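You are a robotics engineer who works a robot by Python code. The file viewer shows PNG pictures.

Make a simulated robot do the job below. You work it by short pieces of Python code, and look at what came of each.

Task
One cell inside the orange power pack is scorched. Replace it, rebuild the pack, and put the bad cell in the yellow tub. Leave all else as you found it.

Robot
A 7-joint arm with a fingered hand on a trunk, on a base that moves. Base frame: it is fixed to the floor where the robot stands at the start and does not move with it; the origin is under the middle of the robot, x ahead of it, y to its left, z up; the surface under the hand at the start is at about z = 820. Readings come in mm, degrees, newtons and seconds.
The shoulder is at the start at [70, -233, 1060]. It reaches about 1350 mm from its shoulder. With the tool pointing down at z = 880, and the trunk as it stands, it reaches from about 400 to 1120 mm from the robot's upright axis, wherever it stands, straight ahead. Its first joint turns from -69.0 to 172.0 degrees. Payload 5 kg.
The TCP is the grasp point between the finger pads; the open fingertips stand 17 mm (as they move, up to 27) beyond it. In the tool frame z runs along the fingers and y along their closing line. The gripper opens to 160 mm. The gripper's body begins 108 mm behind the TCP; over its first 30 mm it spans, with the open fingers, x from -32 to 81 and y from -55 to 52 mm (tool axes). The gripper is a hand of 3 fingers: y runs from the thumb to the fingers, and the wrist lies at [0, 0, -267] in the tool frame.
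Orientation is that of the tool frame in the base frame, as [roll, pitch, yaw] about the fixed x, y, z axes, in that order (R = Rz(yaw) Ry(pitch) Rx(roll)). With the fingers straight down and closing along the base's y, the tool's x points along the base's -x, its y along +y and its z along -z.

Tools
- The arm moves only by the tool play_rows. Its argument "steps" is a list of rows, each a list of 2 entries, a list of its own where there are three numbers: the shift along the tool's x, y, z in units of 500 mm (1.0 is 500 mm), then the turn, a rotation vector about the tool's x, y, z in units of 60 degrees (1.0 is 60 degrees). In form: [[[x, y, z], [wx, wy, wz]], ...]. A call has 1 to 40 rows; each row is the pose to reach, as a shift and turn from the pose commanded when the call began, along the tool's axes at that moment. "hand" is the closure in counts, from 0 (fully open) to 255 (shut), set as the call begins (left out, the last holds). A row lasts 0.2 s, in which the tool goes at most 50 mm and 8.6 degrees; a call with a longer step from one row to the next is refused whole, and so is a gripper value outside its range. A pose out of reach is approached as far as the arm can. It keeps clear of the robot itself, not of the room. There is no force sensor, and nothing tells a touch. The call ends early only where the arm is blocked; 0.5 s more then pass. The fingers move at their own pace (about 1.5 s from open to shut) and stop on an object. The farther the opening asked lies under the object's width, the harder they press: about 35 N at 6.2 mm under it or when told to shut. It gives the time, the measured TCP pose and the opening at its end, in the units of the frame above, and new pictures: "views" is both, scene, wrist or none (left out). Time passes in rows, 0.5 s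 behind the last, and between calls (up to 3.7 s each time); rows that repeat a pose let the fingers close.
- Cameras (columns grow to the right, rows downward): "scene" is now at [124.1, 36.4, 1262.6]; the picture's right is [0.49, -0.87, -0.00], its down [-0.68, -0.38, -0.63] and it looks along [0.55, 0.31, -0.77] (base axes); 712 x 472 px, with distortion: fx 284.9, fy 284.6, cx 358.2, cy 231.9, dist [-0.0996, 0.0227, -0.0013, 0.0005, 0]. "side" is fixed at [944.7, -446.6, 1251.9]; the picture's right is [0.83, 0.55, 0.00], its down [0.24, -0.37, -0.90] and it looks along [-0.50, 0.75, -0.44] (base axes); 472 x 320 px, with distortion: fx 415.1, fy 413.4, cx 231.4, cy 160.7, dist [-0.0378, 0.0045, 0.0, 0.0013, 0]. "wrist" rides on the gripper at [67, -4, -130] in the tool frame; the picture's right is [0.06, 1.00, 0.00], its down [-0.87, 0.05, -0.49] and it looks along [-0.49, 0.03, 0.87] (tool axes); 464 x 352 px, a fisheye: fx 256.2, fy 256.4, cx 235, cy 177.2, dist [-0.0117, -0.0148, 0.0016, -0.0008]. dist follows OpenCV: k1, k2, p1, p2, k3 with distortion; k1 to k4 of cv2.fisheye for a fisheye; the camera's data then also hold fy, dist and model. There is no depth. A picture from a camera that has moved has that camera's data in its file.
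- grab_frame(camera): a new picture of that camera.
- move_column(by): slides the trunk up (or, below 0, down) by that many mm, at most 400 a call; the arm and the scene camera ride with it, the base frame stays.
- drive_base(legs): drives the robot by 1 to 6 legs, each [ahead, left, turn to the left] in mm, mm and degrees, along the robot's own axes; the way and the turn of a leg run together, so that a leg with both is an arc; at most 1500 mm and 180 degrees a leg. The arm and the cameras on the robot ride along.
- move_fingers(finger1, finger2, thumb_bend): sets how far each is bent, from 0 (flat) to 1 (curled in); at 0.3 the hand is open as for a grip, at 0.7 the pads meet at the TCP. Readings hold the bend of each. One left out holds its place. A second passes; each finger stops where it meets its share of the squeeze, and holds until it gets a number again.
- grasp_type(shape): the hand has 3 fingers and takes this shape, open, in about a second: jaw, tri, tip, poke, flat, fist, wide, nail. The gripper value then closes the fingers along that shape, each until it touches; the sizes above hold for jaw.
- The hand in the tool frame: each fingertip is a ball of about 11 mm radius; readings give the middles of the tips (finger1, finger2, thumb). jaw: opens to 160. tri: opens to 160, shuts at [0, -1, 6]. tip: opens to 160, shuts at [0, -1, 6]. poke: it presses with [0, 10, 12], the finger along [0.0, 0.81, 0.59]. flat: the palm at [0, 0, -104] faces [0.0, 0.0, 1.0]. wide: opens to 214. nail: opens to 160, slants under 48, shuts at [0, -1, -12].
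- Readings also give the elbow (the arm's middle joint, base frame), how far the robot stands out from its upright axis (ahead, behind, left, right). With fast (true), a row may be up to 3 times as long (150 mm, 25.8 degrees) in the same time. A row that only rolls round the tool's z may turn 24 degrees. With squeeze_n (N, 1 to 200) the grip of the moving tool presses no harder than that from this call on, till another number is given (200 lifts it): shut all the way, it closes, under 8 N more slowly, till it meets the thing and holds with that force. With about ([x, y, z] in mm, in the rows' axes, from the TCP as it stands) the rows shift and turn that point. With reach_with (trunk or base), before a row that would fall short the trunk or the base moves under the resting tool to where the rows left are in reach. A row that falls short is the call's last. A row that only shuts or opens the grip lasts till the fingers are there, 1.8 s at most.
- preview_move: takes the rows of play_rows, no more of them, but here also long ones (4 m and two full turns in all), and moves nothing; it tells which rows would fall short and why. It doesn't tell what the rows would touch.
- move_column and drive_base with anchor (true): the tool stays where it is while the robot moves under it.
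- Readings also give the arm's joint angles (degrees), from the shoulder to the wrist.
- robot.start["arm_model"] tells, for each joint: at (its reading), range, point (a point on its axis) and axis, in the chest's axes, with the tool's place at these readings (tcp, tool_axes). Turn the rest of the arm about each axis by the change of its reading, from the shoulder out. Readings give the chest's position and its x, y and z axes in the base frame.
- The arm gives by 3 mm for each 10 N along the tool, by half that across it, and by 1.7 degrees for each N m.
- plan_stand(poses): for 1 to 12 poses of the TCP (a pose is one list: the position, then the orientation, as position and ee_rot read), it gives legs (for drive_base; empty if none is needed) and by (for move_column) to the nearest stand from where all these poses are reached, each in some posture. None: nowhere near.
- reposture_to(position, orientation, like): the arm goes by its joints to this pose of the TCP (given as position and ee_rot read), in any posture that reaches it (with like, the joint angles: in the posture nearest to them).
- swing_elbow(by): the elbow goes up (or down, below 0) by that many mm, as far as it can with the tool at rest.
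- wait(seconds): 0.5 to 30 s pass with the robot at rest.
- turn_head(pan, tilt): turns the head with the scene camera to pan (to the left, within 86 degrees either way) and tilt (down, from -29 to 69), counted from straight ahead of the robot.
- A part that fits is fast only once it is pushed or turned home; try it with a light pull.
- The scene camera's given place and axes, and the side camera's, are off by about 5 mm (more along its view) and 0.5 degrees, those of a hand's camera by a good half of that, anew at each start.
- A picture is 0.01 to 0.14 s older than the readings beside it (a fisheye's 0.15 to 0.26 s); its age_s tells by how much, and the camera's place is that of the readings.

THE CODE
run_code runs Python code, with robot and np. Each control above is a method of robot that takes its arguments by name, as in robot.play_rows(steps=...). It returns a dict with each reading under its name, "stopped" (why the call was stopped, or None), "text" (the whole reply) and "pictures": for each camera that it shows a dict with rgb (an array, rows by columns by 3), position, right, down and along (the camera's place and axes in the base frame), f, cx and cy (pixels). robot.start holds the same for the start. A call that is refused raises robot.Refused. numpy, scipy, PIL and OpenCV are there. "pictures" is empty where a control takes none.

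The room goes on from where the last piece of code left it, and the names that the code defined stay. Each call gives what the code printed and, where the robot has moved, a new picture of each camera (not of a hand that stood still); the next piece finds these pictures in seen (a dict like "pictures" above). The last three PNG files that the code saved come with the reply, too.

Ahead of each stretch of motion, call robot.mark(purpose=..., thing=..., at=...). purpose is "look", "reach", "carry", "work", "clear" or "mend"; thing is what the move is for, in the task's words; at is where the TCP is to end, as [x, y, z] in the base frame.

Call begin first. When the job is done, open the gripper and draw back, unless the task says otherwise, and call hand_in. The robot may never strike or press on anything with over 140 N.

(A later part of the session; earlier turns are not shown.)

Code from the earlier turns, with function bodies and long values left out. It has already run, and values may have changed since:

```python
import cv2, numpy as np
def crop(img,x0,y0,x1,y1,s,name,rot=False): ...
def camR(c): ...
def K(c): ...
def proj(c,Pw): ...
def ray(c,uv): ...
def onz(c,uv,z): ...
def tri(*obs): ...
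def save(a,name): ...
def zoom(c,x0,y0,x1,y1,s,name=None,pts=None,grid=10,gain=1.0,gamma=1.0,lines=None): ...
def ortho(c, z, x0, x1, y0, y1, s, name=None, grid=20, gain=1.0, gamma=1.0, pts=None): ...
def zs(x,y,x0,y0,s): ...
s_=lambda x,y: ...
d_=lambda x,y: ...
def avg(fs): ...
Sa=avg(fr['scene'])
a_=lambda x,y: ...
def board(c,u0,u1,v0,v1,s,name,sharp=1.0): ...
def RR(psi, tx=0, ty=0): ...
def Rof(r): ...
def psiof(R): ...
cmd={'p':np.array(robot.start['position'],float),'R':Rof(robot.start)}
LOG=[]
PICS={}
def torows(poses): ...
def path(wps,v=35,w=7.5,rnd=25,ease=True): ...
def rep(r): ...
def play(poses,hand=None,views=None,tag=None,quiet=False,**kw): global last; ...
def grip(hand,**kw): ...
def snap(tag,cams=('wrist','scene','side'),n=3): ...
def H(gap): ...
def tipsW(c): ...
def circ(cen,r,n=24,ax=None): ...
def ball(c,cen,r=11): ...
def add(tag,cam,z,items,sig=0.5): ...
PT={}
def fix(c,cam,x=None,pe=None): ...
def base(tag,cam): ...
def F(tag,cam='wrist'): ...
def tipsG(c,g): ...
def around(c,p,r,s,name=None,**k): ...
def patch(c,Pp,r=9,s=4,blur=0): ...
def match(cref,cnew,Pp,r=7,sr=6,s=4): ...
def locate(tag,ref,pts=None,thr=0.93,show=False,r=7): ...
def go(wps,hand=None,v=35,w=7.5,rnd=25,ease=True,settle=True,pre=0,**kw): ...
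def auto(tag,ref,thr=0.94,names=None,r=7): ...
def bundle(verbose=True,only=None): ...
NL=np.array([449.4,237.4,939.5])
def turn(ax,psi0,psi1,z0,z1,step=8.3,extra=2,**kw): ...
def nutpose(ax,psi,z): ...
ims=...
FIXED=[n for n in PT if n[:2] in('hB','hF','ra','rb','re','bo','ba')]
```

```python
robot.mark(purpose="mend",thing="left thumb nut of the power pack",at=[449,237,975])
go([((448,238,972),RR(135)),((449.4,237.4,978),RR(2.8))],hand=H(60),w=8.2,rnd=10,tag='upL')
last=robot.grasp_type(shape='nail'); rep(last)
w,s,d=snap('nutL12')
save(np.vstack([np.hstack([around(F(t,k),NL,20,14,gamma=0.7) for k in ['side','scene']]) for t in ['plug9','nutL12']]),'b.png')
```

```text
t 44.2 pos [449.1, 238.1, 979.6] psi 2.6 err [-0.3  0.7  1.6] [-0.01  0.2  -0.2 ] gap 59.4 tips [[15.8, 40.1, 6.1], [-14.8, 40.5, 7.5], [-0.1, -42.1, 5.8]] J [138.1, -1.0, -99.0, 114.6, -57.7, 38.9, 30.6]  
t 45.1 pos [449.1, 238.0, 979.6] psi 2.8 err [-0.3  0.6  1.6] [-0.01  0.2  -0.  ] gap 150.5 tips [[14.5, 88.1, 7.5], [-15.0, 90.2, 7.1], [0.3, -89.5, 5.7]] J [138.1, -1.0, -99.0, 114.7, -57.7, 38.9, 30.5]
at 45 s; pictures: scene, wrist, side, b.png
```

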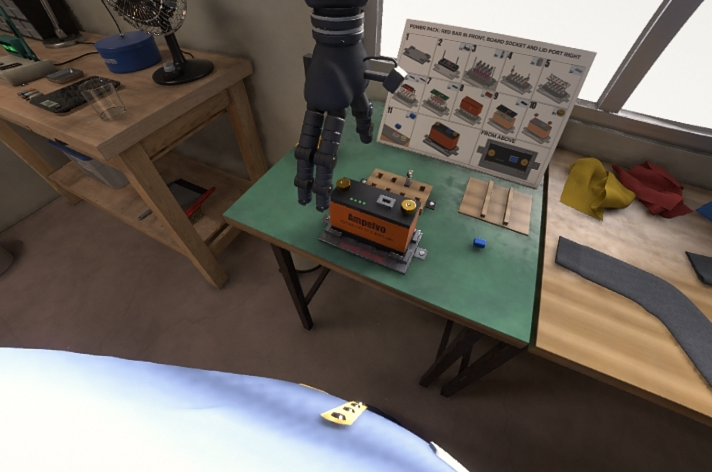

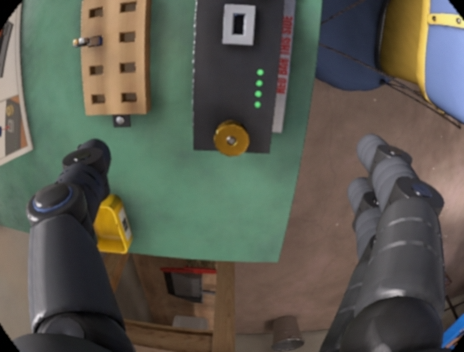

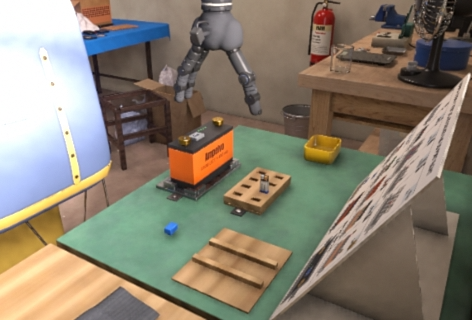

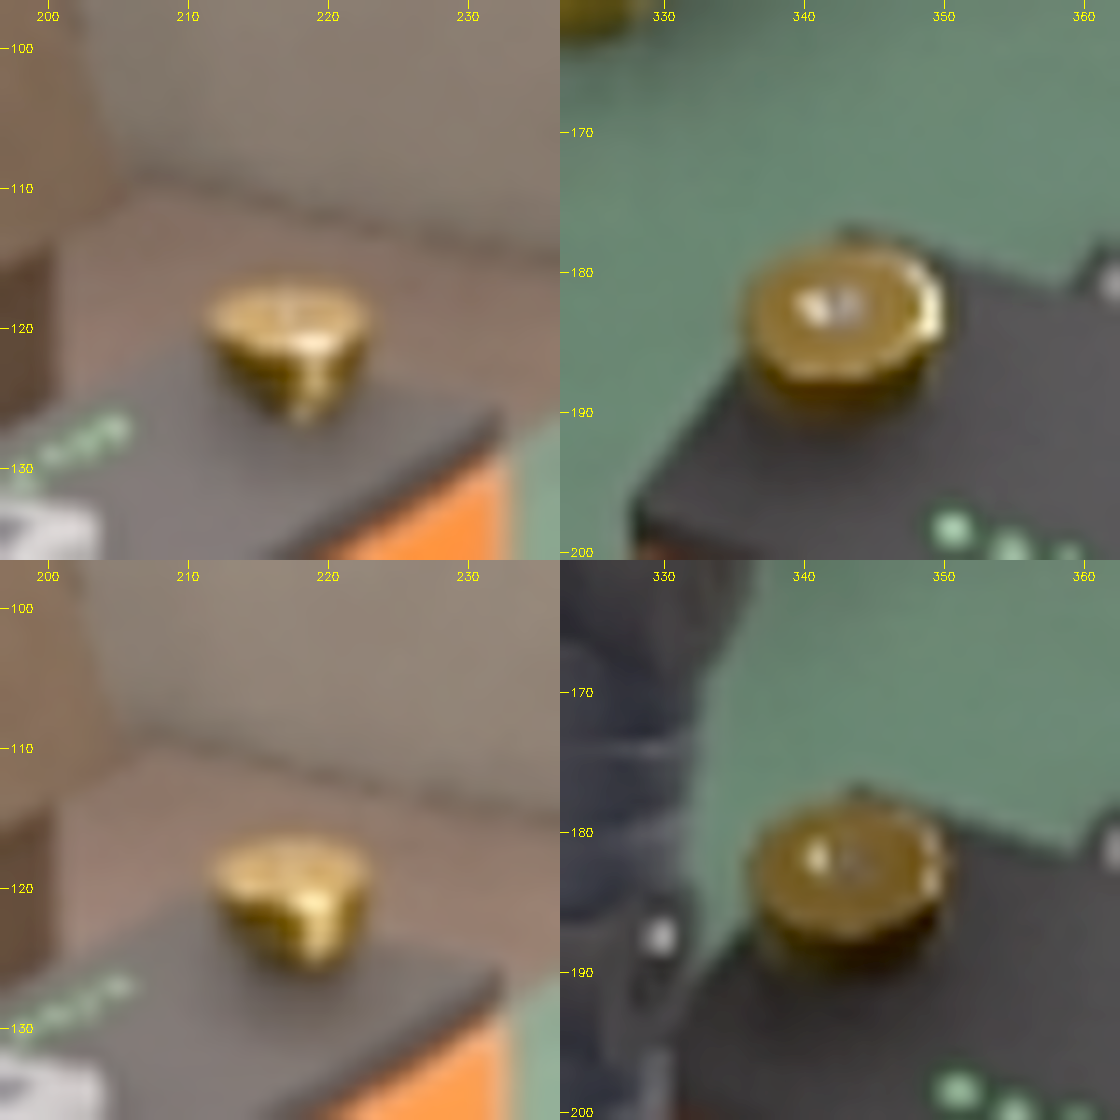

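```python
def shift(a,b,x0,y0,x1,y1,s=8,sr=3):
    A=cv2.resize(a['rgb'][y0-sr:y1+sr,x0-sr:x1+sr].astype(np.float32),None,fx=s,fy=s,interpolation=cv2.INTER_CUBIC)
    B=cv2.resize(b['rgb'][y0-sr:y1+sr,x0-sr:x1+sr].astype(np.float32),None,fx=s,fy=s,interpolation=cv2.INTER_CUBIC)
    m=cv2.matchTemplate(B,A[sr*s:-sr*s,sr*s:-sr*s],cv2.TM_CCOEFF_NORMED); i,j=np.unravel_index(m.argmax(),m.shape)
    return (j/s-sr,i/s-sr,round(float(m.max()),3))
A=PICS['plug9']['side']
for t in ['nutL1','nutL12']:
    B=PICS[t]['side']
    print(t,'nutLtop',shift(A,B,209,114,226,121),'nutL',shift(A,B,209,114,226,129),'corner',shift(A,B,226,123,236,134),'led',shift(A,B,199,124,209,131))
ims=[zoom(F(t,'side'),205,110,237,135,14,gamma=0.8,grid=5) for t in ['start','plug9','nutL1','nutL7','nutL11','nutL12']]
save(np.vstack([np.hstack(ims[:3]),np.hstack(ims[3:])]),'a.png')
zoom(F('nutL12'),180,0,300,170,7,'b.png',gamma=0.7,pts=list(PT.values()))
```

```text
nutL1 nutLtop (np.float64(0.0), np.float64(0.0), 0.995) nutL (np.float64(0.0), np.float64(0.0), 0.983) corner (np.float64(-0.125), np.float64(0.0), 0.962) led (np.float64(0.0), np.float64(0.0), 0.985)
nutL12 nutLtop (np.float64(0.0), np.float64(-0.375), 0.979) nutL (np.float64(0.25), np.float64(-0.375), 0.951) corner (np.float64(0.0), np.float64(0.0), 0.995) led (np.float64(0.125), np.float64(0.0), 0.966)
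at 45 s; pictures: a.png, b.png
```

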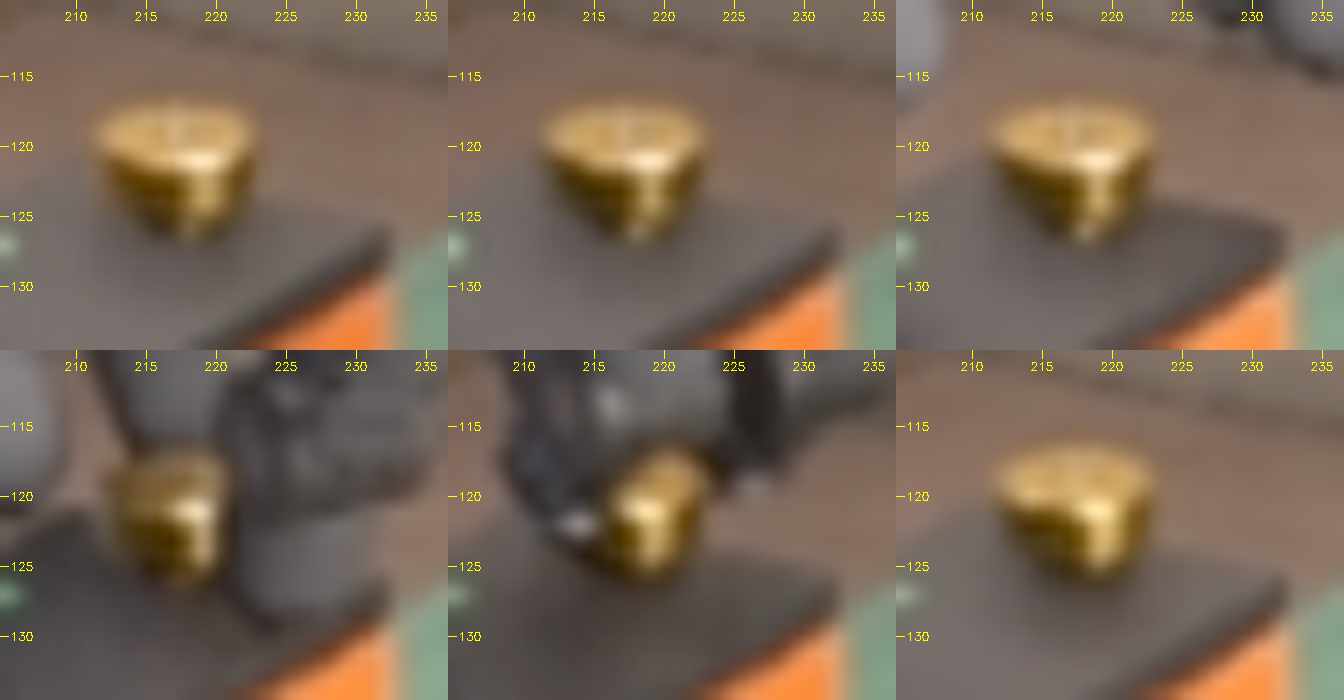

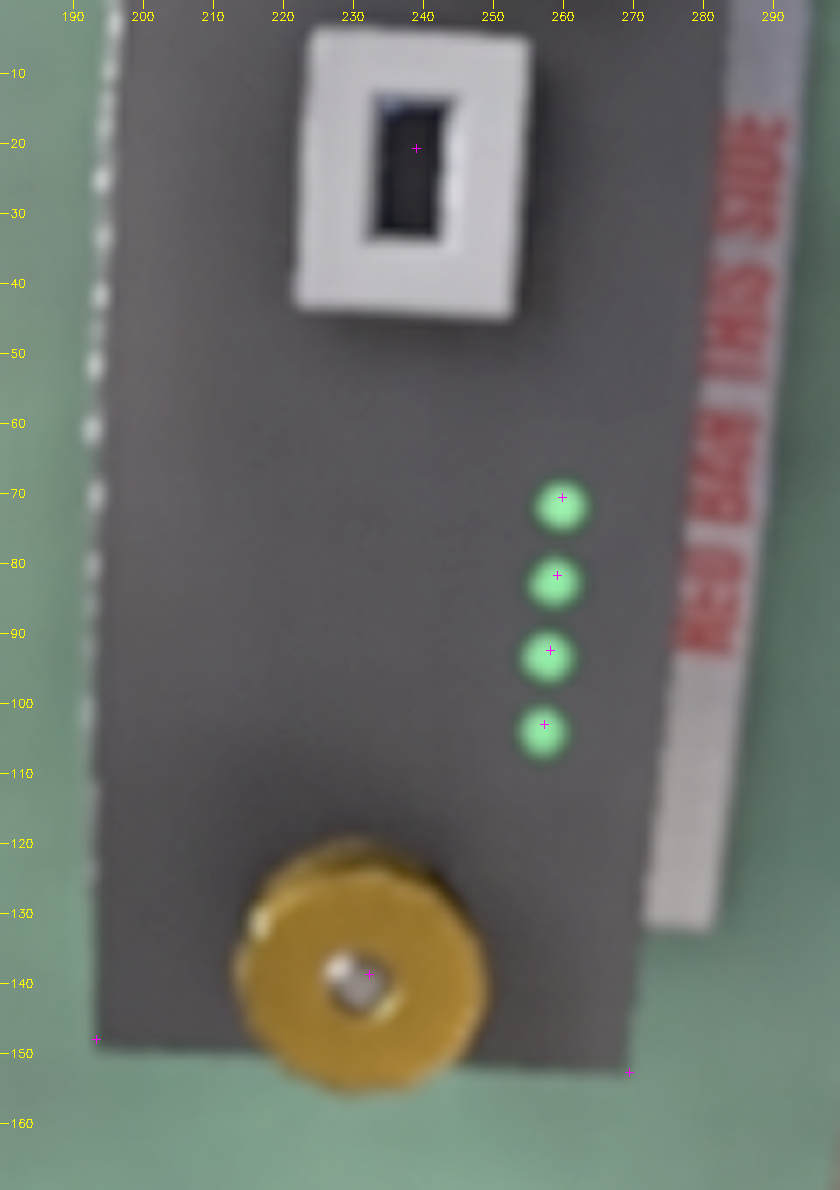

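```python
def go(wps,hand=None,v=35,w=7.5,rnd=25,ease=True,settle=2,pre=0,**kw):
    ps=path(wps,v,w,rnd,ease)
    ps=[(cmd['p'],cmd['R'])]*pre+ps+[ps[-1]]*int(settle)
    assert len(ps)<=40,len(ps)
    return play(ps,hand,**kw)
robot.mark(purpose="reach",thing="left thumb nut of the power pack",at=[450.5,237.8,925])
go([((450.8,237.9,958),RR(2.8))],hand=H(36),v=3,settle=3,tag='nailL')
w,s,d=snap('nutL13')
wf=F('nutL13'); df=F('nutL13','side')
zoom(wf,120,80,350,260,5,'a.png',gamma=0.6,lines=[ball(wf,t) for t in cmd['p']+np.array(last['fingertips'])@cmd['R'].T])
around(df,cmd['p']+[0,0,15],40,12,'b.png',gamma=0.7,lines=[ball(df,t) for t in cmd['p']+np.array(last['fingertips'])@cmd['R'].T])
print(last['bend'])
```

```text
t 47.7 pos [449.0, 239.3, 959.2] psi 2.8 err [-1.8  1.4  1.2] [-0.01  0.2   0.  ] gap 42.1 tips [[14.8, 28.1, -11.8], [-15.4, 26.7, -12.3], [-0.6, -33.6, -10.5]] J [136.7, -1.5, -99.6, 115.3, -57.4, 36.9, 31.0]  
[0.66, 0.67, 0.5]
at 48 s; pictures: scene, wrist, side, a.png, b.png
```

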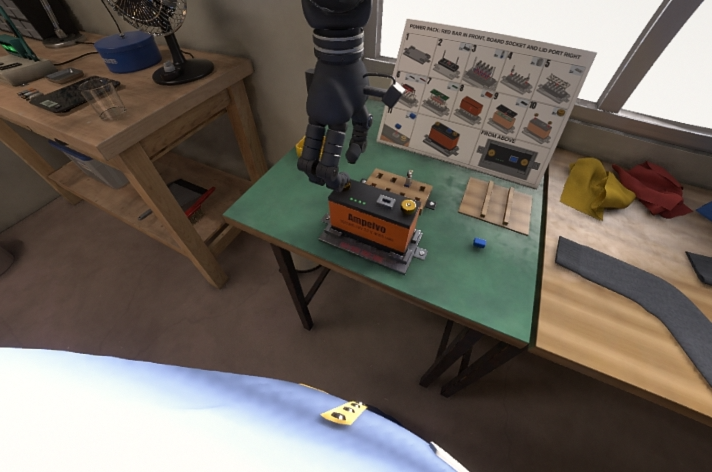

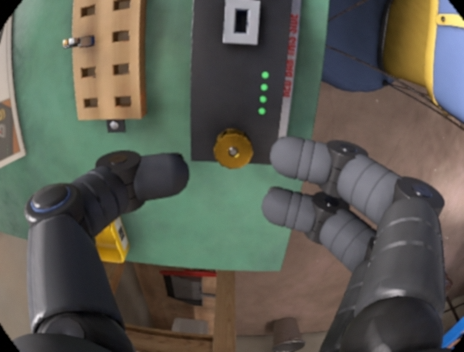

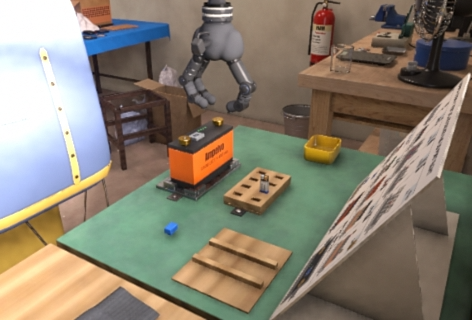

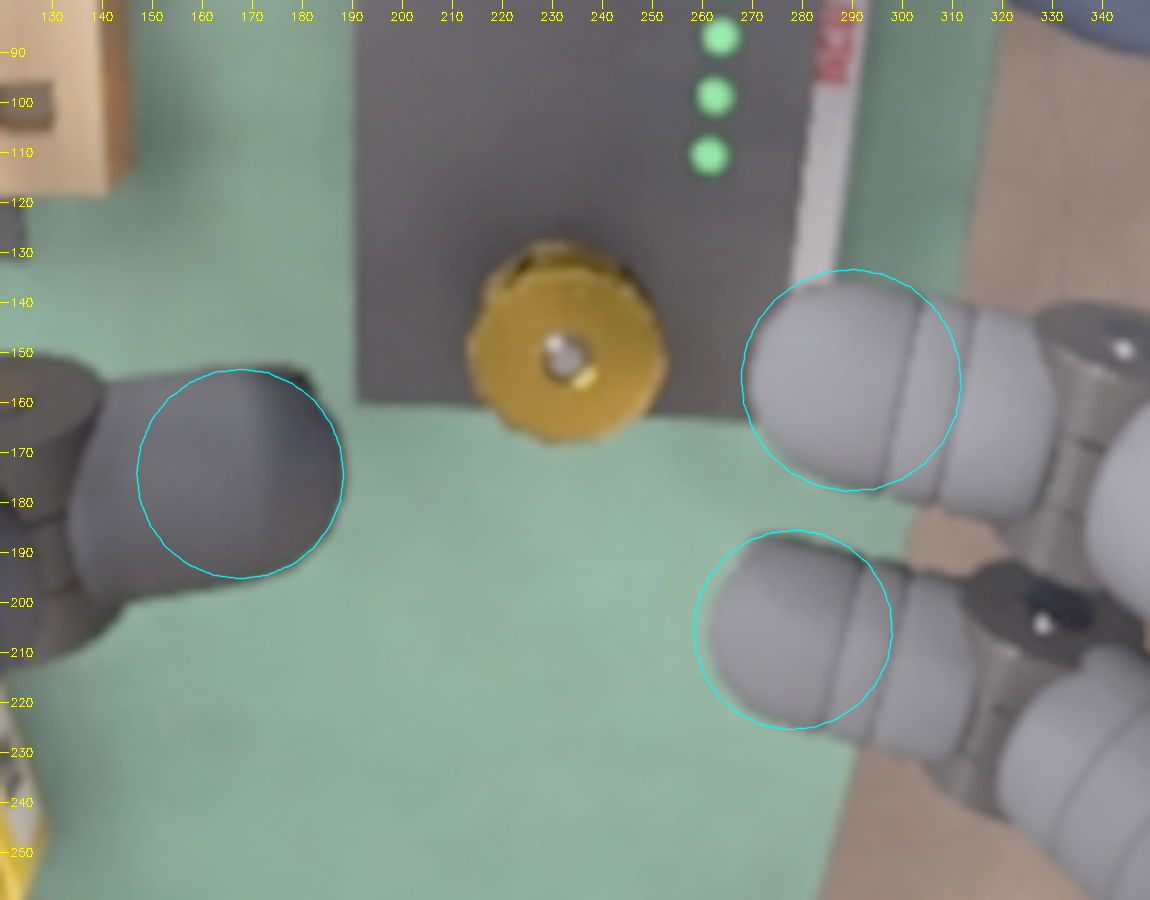

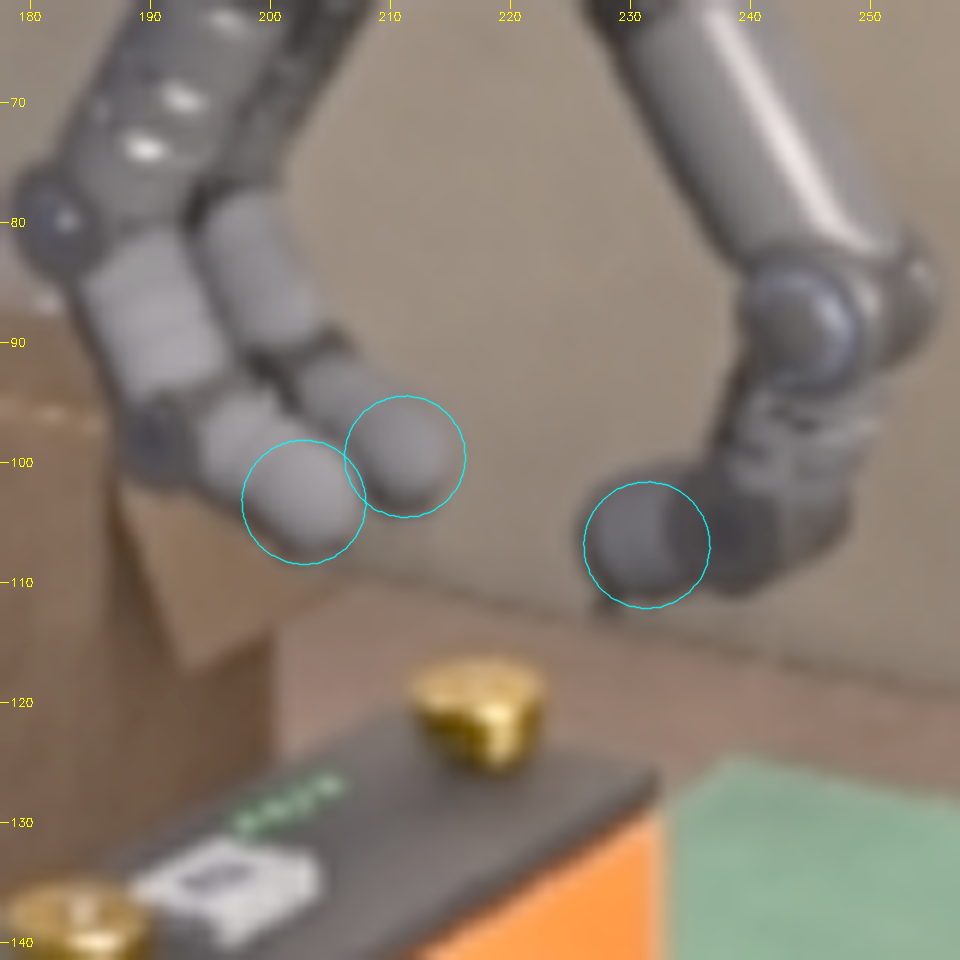

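```python
NL=np.array([450.3,238.0,921.5])
go([(NL+[0,0,8],RR(2.8),12),(NL,None,4)],rnd=0,tag='nailL2')
w,s,d=snap('nutL14')
play([(NL,cmd['R'])]*4,hand=255,squeeze_n=25,tag='nailLgrip')
w,s,d=snap('nutL15')
save(np.hstack([zoom(F(t),170,110,300,240,5,gamma=0.6,pts=[PT['nutL'],PT['led4'],PT['led3']]) for t in ['nutL14','nutL15']]),'a.png')
save(np.vstack([np.hstack([around(F(t,k),NL+[0,0,12],25,11,gamma=0.7) for k in ['side','scene']]) for t in ['nutL14','nutL15']]),'b.png')
FP=lambda: {n:PT[n] for n in FIXED}
for t in ['nutL14','nutL15']: x,c=locate(t,'nutL13')
```

```text
t 49.4 pos [449.2, 240.3, 921.9] psi 2.8 err [-1.1  2.3  0.4] [-0.01  0.2   0.  ] gap 36.1 tips [[14.8, 28.1, -11.8], [-15.2, 27.8, -12.2], [-0.2, -29.8, -12.1]] J [134.6, -2.7, -101.4, 116.6, -55.9, 33.4, 32.3]  
t 51.5 pos [449.5, 240.5, 921.9] psi 2.8 err [-0.8  2.5  0.4] [-0.01  0.2   0.  ] gap 11.0 tips [[15.3, 13.9, -11.6], [-14.8, 14.9, -11.8], [0.0, -20.1, -14.3]] J [134.7, -2.7, -101.4, 116.6, -55.9, 33.4, 32.3]  
TCP off cmd [0.53 0.19 0.59] rot [-0.12  0.04  0.09] n 13 inl 13 
TCP off cmd [0.69 0.37 0.56] rot [-0.06 -0.07  0.08] n 12 inl 12
at 52 s; pictures: scene, wrist, side, a.png, b.png
```

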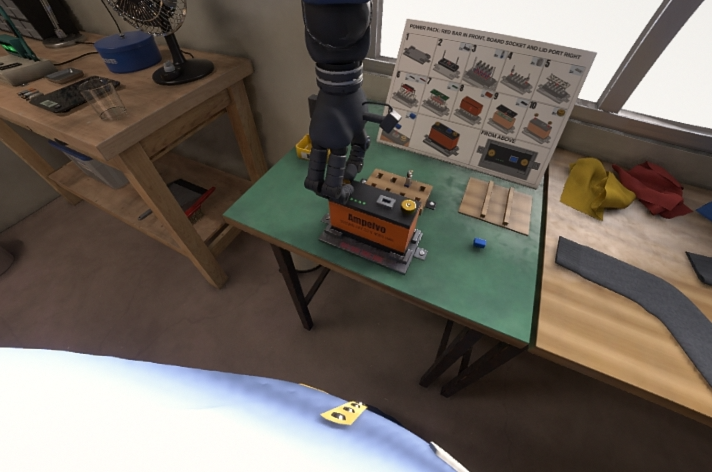

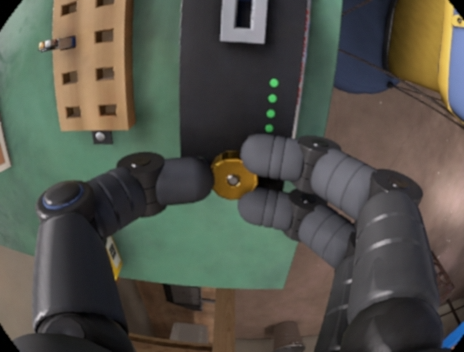

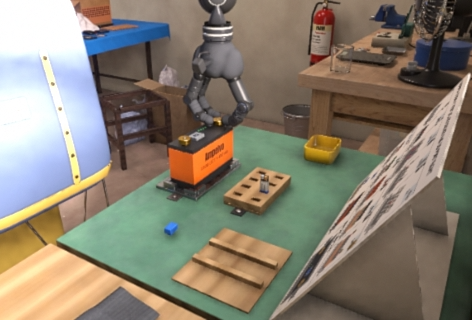

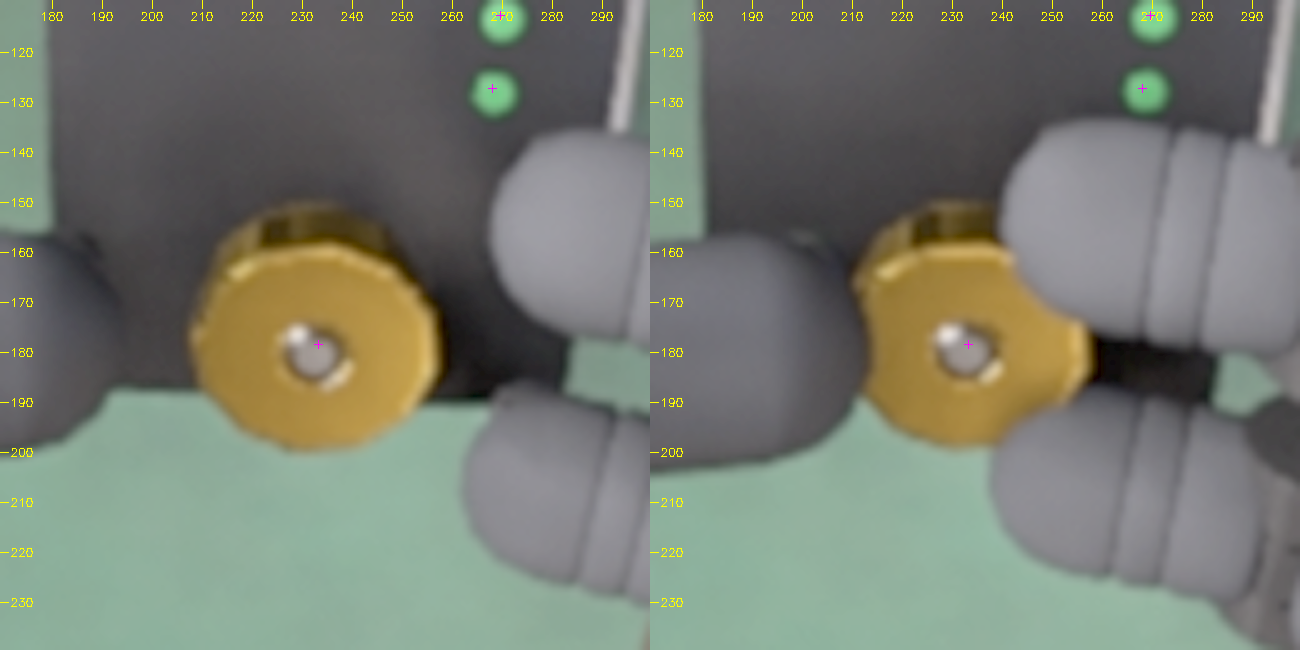

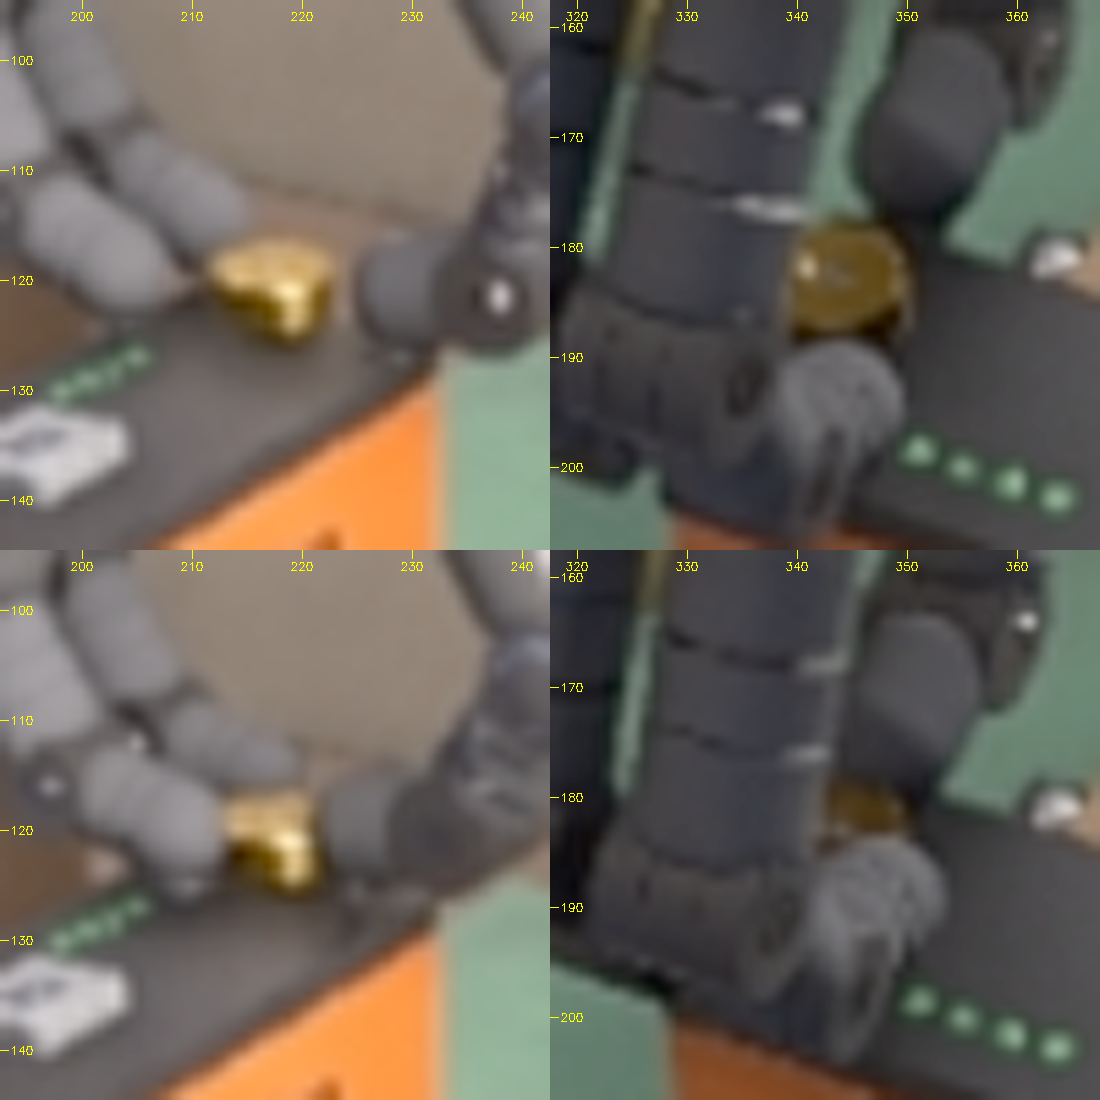

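```python
robot.mark(purpose="work",thing="left thumb nut of the power pack",at=[450.3,238,928])
play([(NL+[0,0,z],cmd['R']) for z in [1.5,3,4.5,6,6,6]],tag='pullL4')
w,s,d=snap('nutL16')
save(np.hstack([zoom(F(t),170,110,300,240,5,gamma=0.6,pts=[PT['nutL'],PT['led4'],PT['led3']]) for t in ['nutL15','nutL16']]),'a.png')
save(np.vstack([np.hstack([around(F(t,k),NL+[0,0,12],25,11,gamma=0.7) for k in ['side','scene']]) for t in ['nutL15','nutL16']]),'b.png')
x,c=locate('nutL16','nutL15',pts=FP())
```

```text
t 52.9 pos [448.5, 238.3, 925.9] psi 2.8 err [-1.8  0.3 -1.6] [-0.   0.1 -0. ] gap 9.5 tips [[15.3, 15.0, -11.1], [-14.3, 13.4, -12.1], [-0.2, -19.7, -14.1]] J [134.8, -2.5, -101.2, 116.7, -56.1, 33.6, 32.2]  
TCP off cmd [-0.13 -1.4  -2.6 ] rot [0.01 0.06 0.07] n 9 inl 9
at 53 s; pictures: scene, wrist, side, a.png, b.png
```

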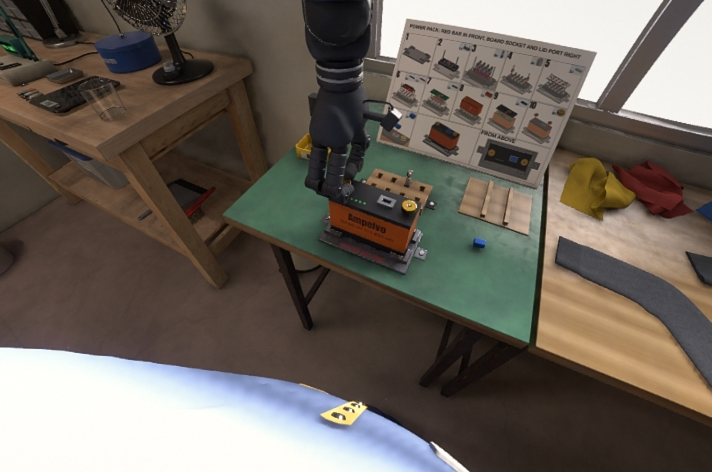

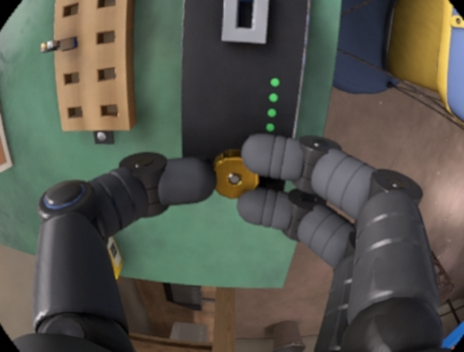

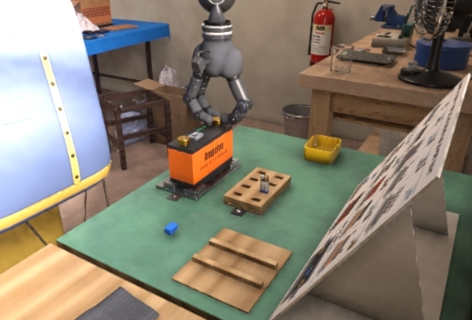

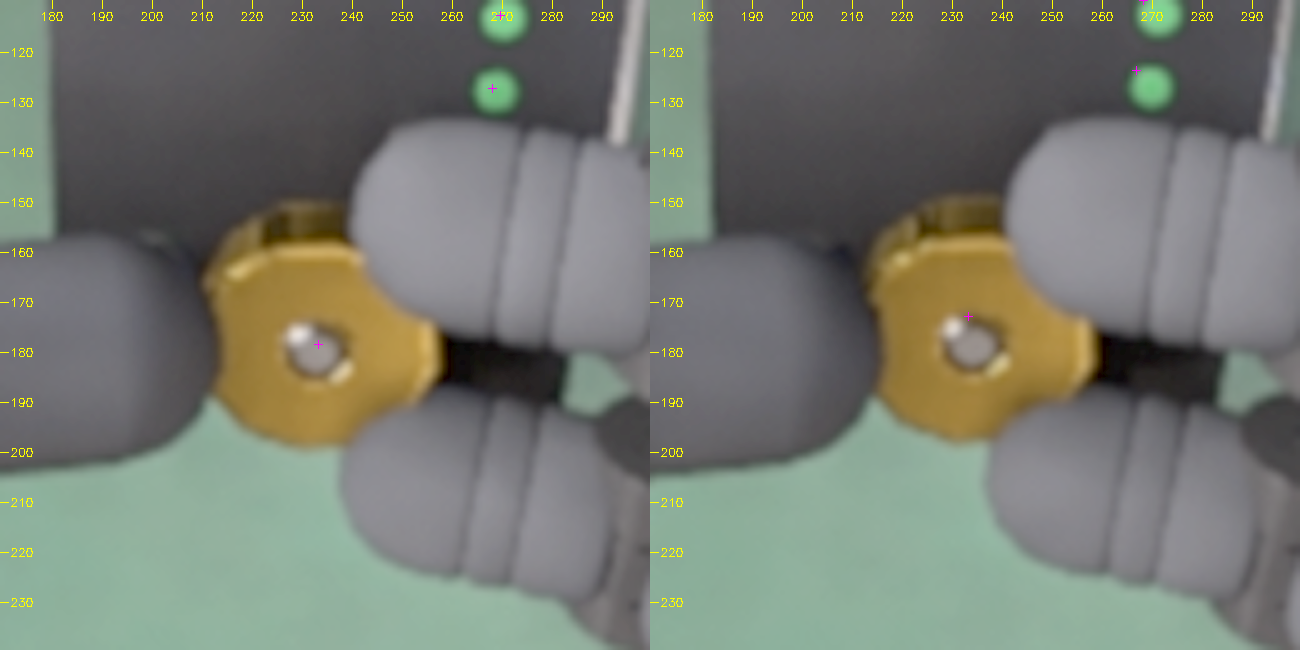

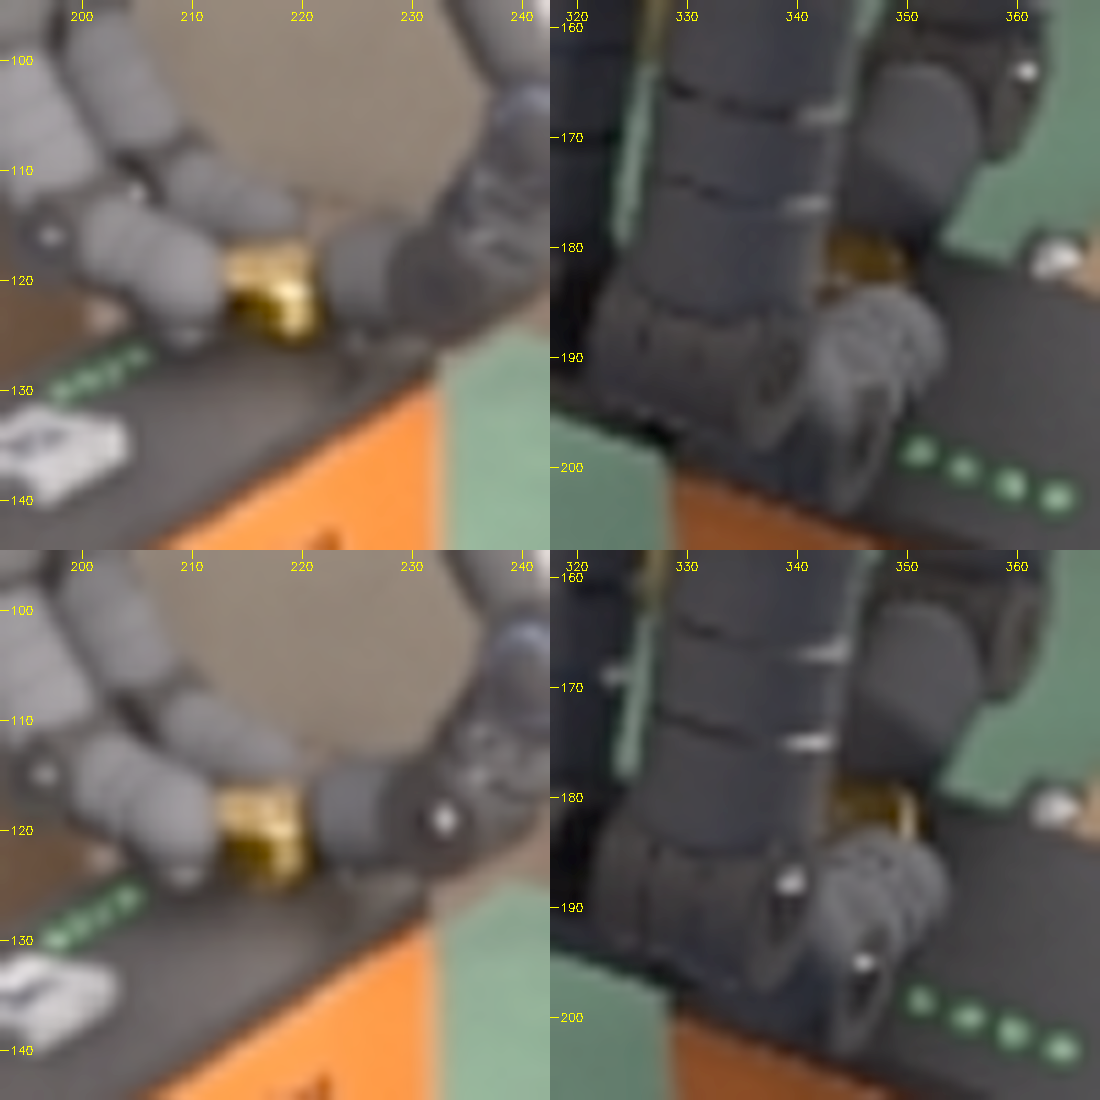

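```python
TX=0; OFFY=0
turn(NL,2.8,157,925.5,925,tag='turnL3')
w,s,d=snap('nutL17')
save(np.hstack([zoom(F(t),200,145,270,215,9,gamma=0.6,grid=5) for t in ['nutL16','nutL17']]),'a.png')
save(np.vstack([np.hstack([around(F(t,k),NL+[0,0,12],25,11,gamma=0.7) for k in ['side','scene']]) for t in ['nutL15','nutL17']]),'b.png')
x,c=locate('nutL17','nutL9',pts=FP())
```

```text
t 57.4 pos [449.6, 239.1, 924.4] psi 157.0 err [-0.7  1.1 -0.6] [0.25 0.33 0.  ] gap 9.2 tips [[14.2, 14.1, -10.8], [-14.3, 13.4, -12.1], [0.1, -18.9, -13.4]] J [148.5, -6.4, -114.2, 117.8, -33.2, 37.5, -115.7]  
TCP off cmd [-0.77 -0.01 -1.85] rot [-0.01  0.12  0.25] n 12 inl 11
at 57 s; pictures: scene, wrist, side, a.png, b.png
```

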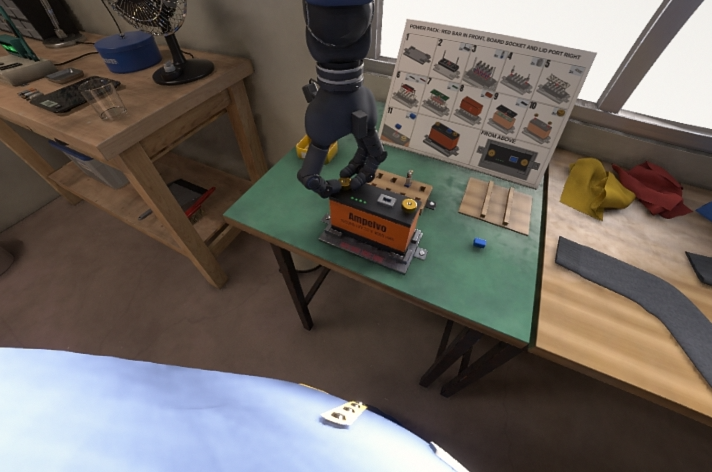

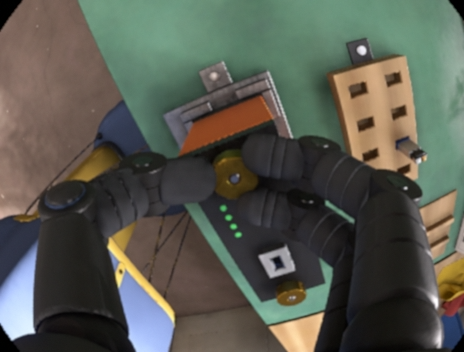

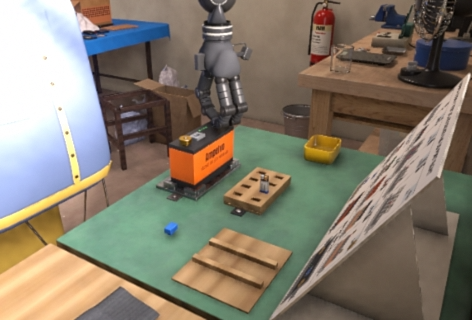

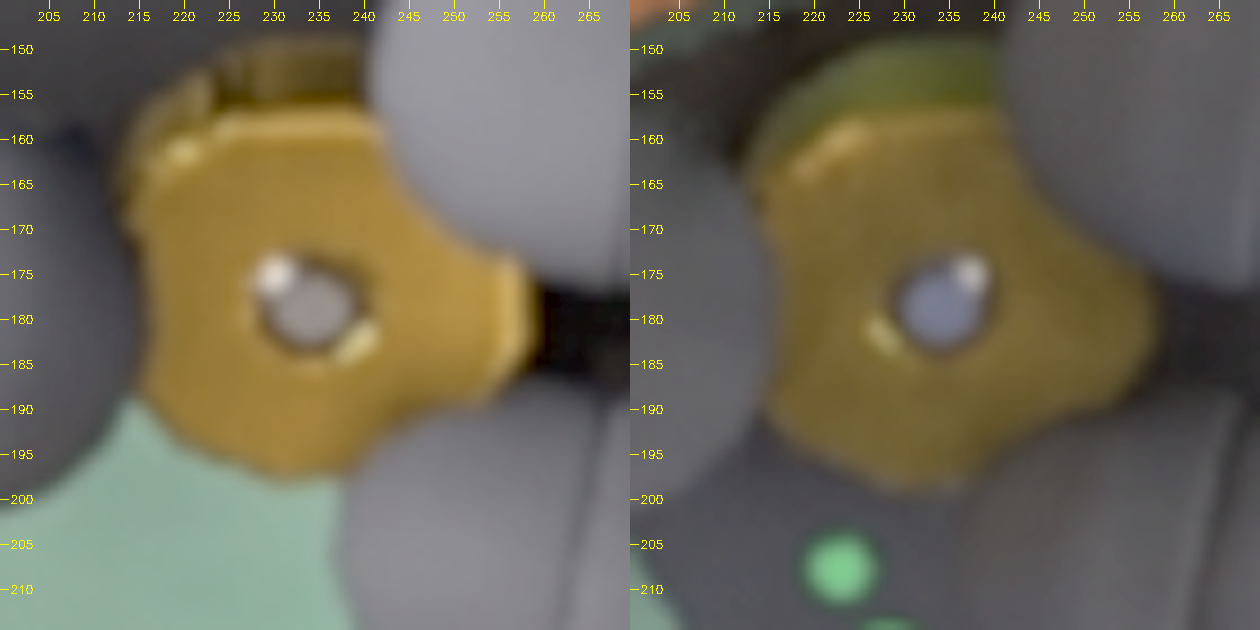

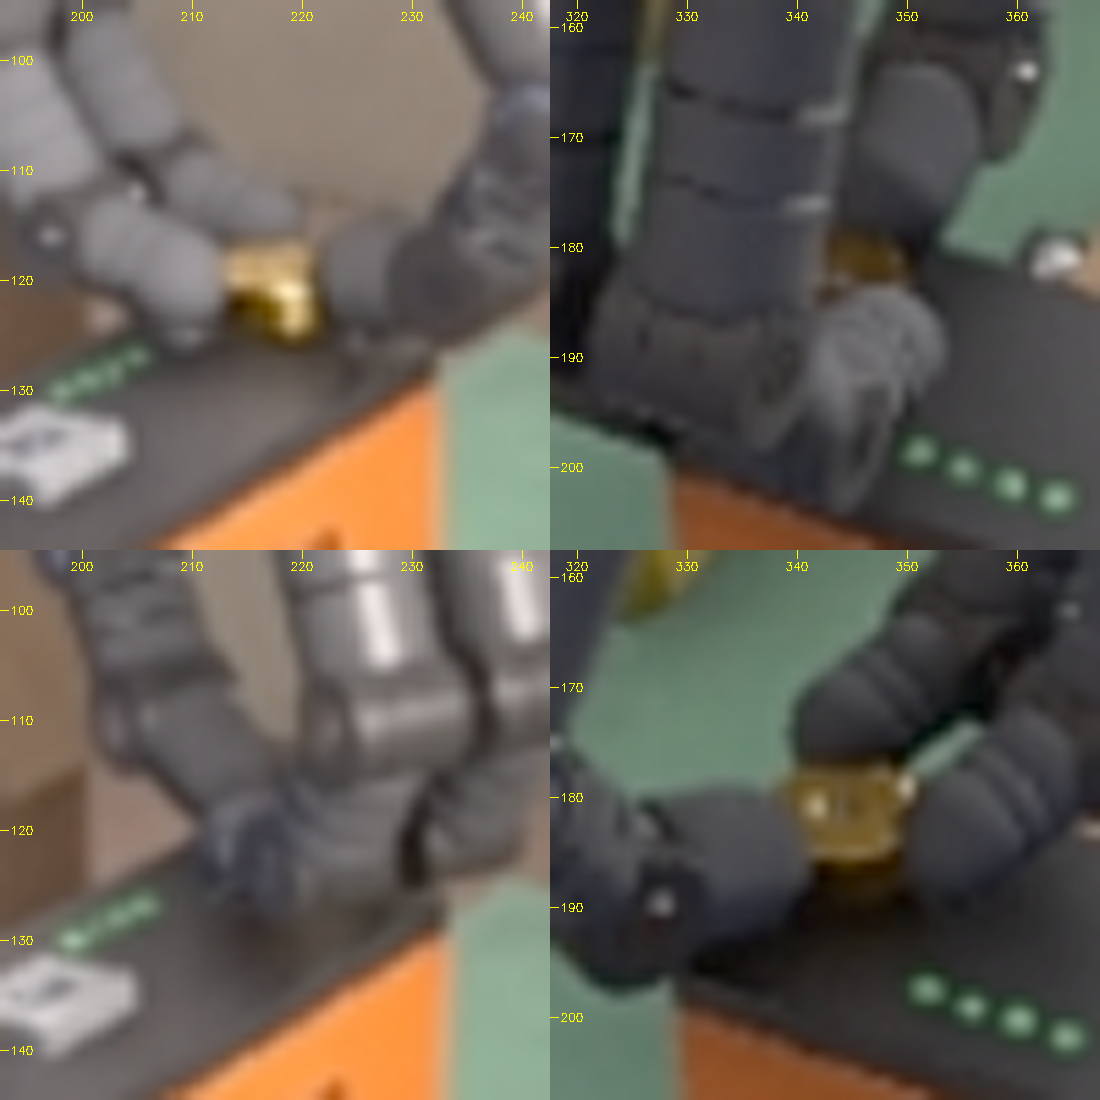

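```python
def shift(a,b,x0,y0,x1,y1,s=16,sr=3):
    A=cv2.resize(a['rgb'][y0-sr:y1+sr,x0-sr:x1+sr].astype(np.float32),None,fx=s,fy=s,interpolation=cv2.INTER_CUBIC)
    B=cv2.resize(b['rgb'][y0-sr:y1+sr,x0-sr:x1+sr].astype(np.float32),None,fx=s,fy=s,interpolation=cv2.INTER_CUBIC)
    m=cv2.matchTemplate(B,A[sr*s:-sr*s,sr*s:-sr*s],cv2.TM_CCOEFF_NORMED); i,j=np.unravel_index(m.argmax(),m.shape)
    return (round(float(j/s-sr),2),round(float(i/s-sr),2))
regs={'topL':(228,127,237,137),'botL':(226,152,236,161),'text':(203,140,226,163),'topR':(187,148,198,157),'botR':(187,178,199,187),'topFR':(163,141,173,151),'nutR':(176,133,192,147),'jig':(155,183,168,192)}
A=PICS['nutL12']['side']
for t in ['start','nutL4','nutL6','nutL9','nutL10','nutL11','nutL15','nutL16','nutL17']:
    print(t,{k:shift(A,PICS[t]['side'],*v) for k,v in regs.items()})
print([(l[0],np.round(np.array(l[3]['position'])-l[1],1).tolist()) for l in LOG])
save(np.hstack([zoom(F(t,'side'),195,115,245,185,9,gamma=0.7,grid=10) for t in ['nutL15','nutL16','nutL17']]),'a.png')
```

```text
start {'topL': (-0.19, 0.25), 'botL': (-0.25, 0.06), 'text': (-0.19, 0.06), 'topR': (-0.5, 0.31), 'botR': (-0.31, 0.0), 'topFR': (-0.19, 0.19), 'nutR': (-0.5, 0.0), 'jig': (0.0, -0.06)}
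nutL4 {'topL': (0.25, 0.31), 'botL': (0.19, 0.06), 'text': (0.12, 0.19), 'topR': (0.19, 0.06), 'botR': (0.06, 0.12), 'topFR': (0.12, 0.06), 'nutR': (0.44, -0.06), 'jig': (0.0, 0.0)}
nutL6 {'topL': (0.0, 0.0), 'botL': (-0.06, -0.06), 'text': (-0.06, 0.0), 'topR': (0.0, 0.0), 'botR': (-0.19, 0.0), 'topFR': (-0.06, 0.0), 'nutR': (0.06, -0.19), 'jig': (0.0, 0.0)}
nutL9 {'topL': (-0.06, 0.06), 'botL': (-0.06, 0.12), 'text': (-0.25, 0.19), 'topR': (-0.62, 0.25), 'botR': (-0.44, 0.25), 'topFR': (-0.25, 0.19), 'nutR': (-0.25, 0.0), 'jig': (0.0, 0.0)}
nutL10 {'topL': (0.06, 0.0), 'botL': (0.12, -0.25), 'text': (0.06, 0.0), 'topR': (0.0, 0.38), 'botR': (0.12, 0.06), 'topFR': (0.0, 0.0), 'nutR': (0.12, -0.06), 'jig': (0.0, 0.0)}
nutL11 {'topL': (-0.06, 0.06), 'botL': (-0.06, 0.0), 'text': (-0.06, 0.0), 'topR': (-0.06, 0.06), 'botR': (-0.06, 0.0), 'topFR': (-0.06, 0.0), 'nutR': (0.0, -0.12), 'jig': (0.0, 0.0)}
nutL15 {'topL': (-0.06, 0.19), 'botL': (0.0, 0.0), 'text': (0.0, 0.0), 'topR': (0.0, 0.0), 'botR': (0.0, 0.0), 'topFR': (-0.06, 0.0), 'nutR': (0.06, -0.06), 'jig': (0.0, 0.0)}
nutL16 {'topL': (-0.69, -0.5), 'botL': (-0.5, -0.56), 'text': (-0.75, -0.25), 'topR': (-1.0, 0.19), 'botR': (-0.5, 0.0), 'topFR': (-0.56, 0.25), 'nutR': (-0.81, -0.06), 'jig': (0.0, 0.0)}
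nutL17 {'topL': (0.75, 0.19), 'botL': (0.19, 0.0), 'text': (0.44, 0.25), 'topR': (0.75, 0.25), 'botR': (0.19, 0.0), 'topFR': (0.31, -0.06), 'nutR': (0.88, -0.19), 'jig': (0.0, 0.0)}
[('overplug', [-1.5, 0.9, 1.0]), ('plug2', [-0.6, 0.9, 2.6]), ('plugdown', [-0.9, 1.5, 1.2]), ('pluggrip', [0.0, 1.4, 2.5]), ('plugup', [-0.6, 0.0, 1.1]), ('plugcarry', [-0.4, 0.9, 0.6]), ('plugset', [-0.1, 2.2, 4.0]), ('plugrel', [-0.9, 1.7, 1.8]), ('nutL1', [-0.1, 1.7, 0.7]), ('nutL2', [0.2, 1.2, 1.5]), ('nutLgrip', [0.0, 0.5, 0.7]), ('nutLgrip2', [-1.3, -0.9, 0.5]), ('turnL1', [-1.1, 0.9, 0.4]), ('pullL1', [-1.3, 1.1, 3.5]), ('regripL', [-0.5, 1.1, 2.5]), ('gripL2', [-0.3, 1.4, 1.6]), ('turnL2', [-1.5, 1.8, 1.3]), ('pullL2', [-0.7, 2.1, -0.3]), ('pullL3', [0.2, 2.4, 1.8]), ('upL', [-0.3, 0.7, 1.6]), ('nailL', [-1.8, 1.4, 1.2]), ('nailL2', [-1.1, 2.3, 0.4]), ('nailLgrip', [-0.8, 2.5, 0.4]), ('pullL4', [-1.8, 0.3, -1.6]), ('turnL3', [-0.7, 1.1, -0.6])]
at 57 s; pictures: a.png
```

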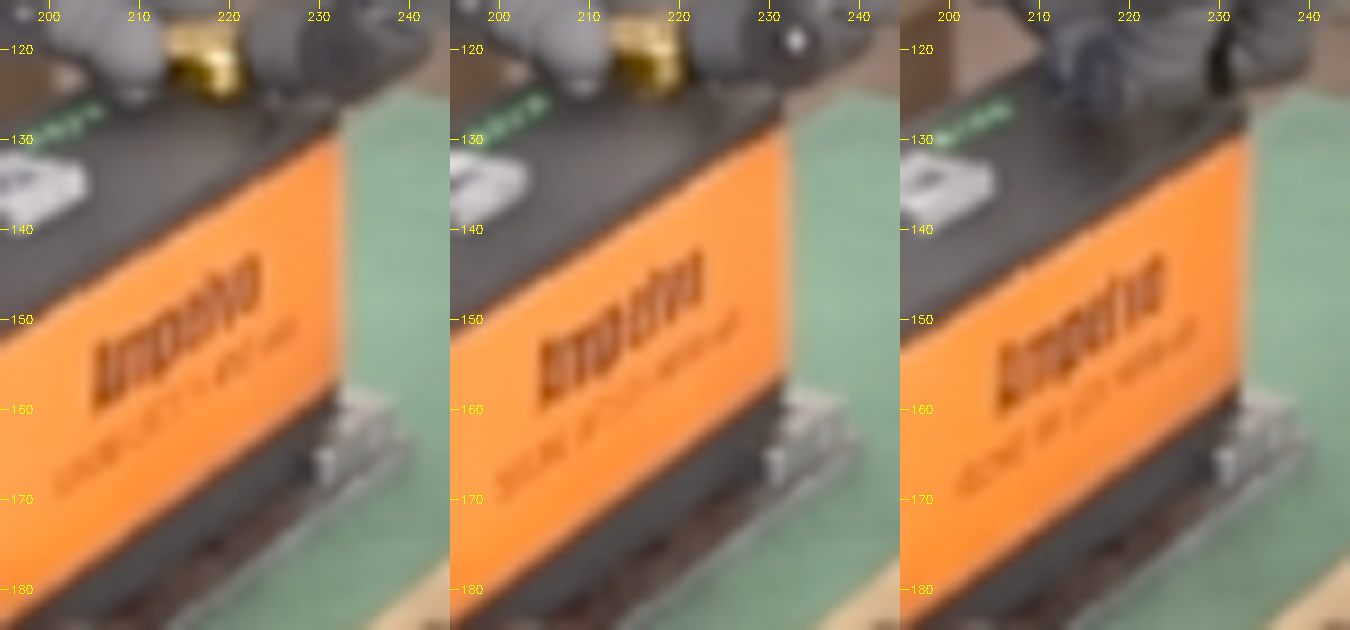

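```python
print(last['text'])
for a,b in [(157,205),(157,-138)]:
    ps=[nutpose(NL,x,925) for x in np.linspace(a,b,int(abs(b-a)/20)+2)[1:]]
    print(robot.preview_move(steps=torows(ps))['text'])
```

```text
t: 57.4
position: [449.6, 239.1, 924.4]
ee_rot: [-179.6, -0.1, 67.0]
finger_gap: 9.2
shape: nail
bend: [0.73, 0.73, 0.57]
fingertips: [[14.2, 14.1, -10.8], [-14.3, 13.4, -12.1], [0.1, -18.9, -13.4]]
joint angles: [148.5, -6.4, -114.2, 117.8, -33.2, 37.5, -115.7]
elbow: [369.9, -135.5, 1526.2]
joints allow a turn about the tool's z of: [300.0, -60.0]
trunk travel left (down, up): [-450.0, 490.0]
robot x, y, heading: [1.5, -3.2, 0.1]
stands out: [534.0, 280.0, 327.0, 310.0]
chest position: [3.4, -1.1, 1060.6]
chest axes: [[1.0, 0.0, -0.0031], [0.0, 1.0, 0.0007], [0.0031, -0.0007, 1.0]]
head pan, tilt: [29.4, 50.6]
every row is in reach
fingertips at the last pose, as now bent (base frame): [[456.0, 258.0, 937.0], [469.0, 231.0, 938.0], [432.0, 231.0, 939.0]]
would fall short: row 10, 11, 12, 13, 14, 15 (row 10: the arm would meet the robot's body; short by 0.0 mm and 99.0 degrees; another posture of the arm reaches the last pose; with reach_with the robot looks for a place from which the rows are in reach)
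fingertips at the last pose, as now bent (base frame): [[450.0, 259.0, 937.0], [470.0, 237.0, 938.0], [436.0, 226.0, 939.0]]
at 57 s; pictures: scene, wrist, side
```

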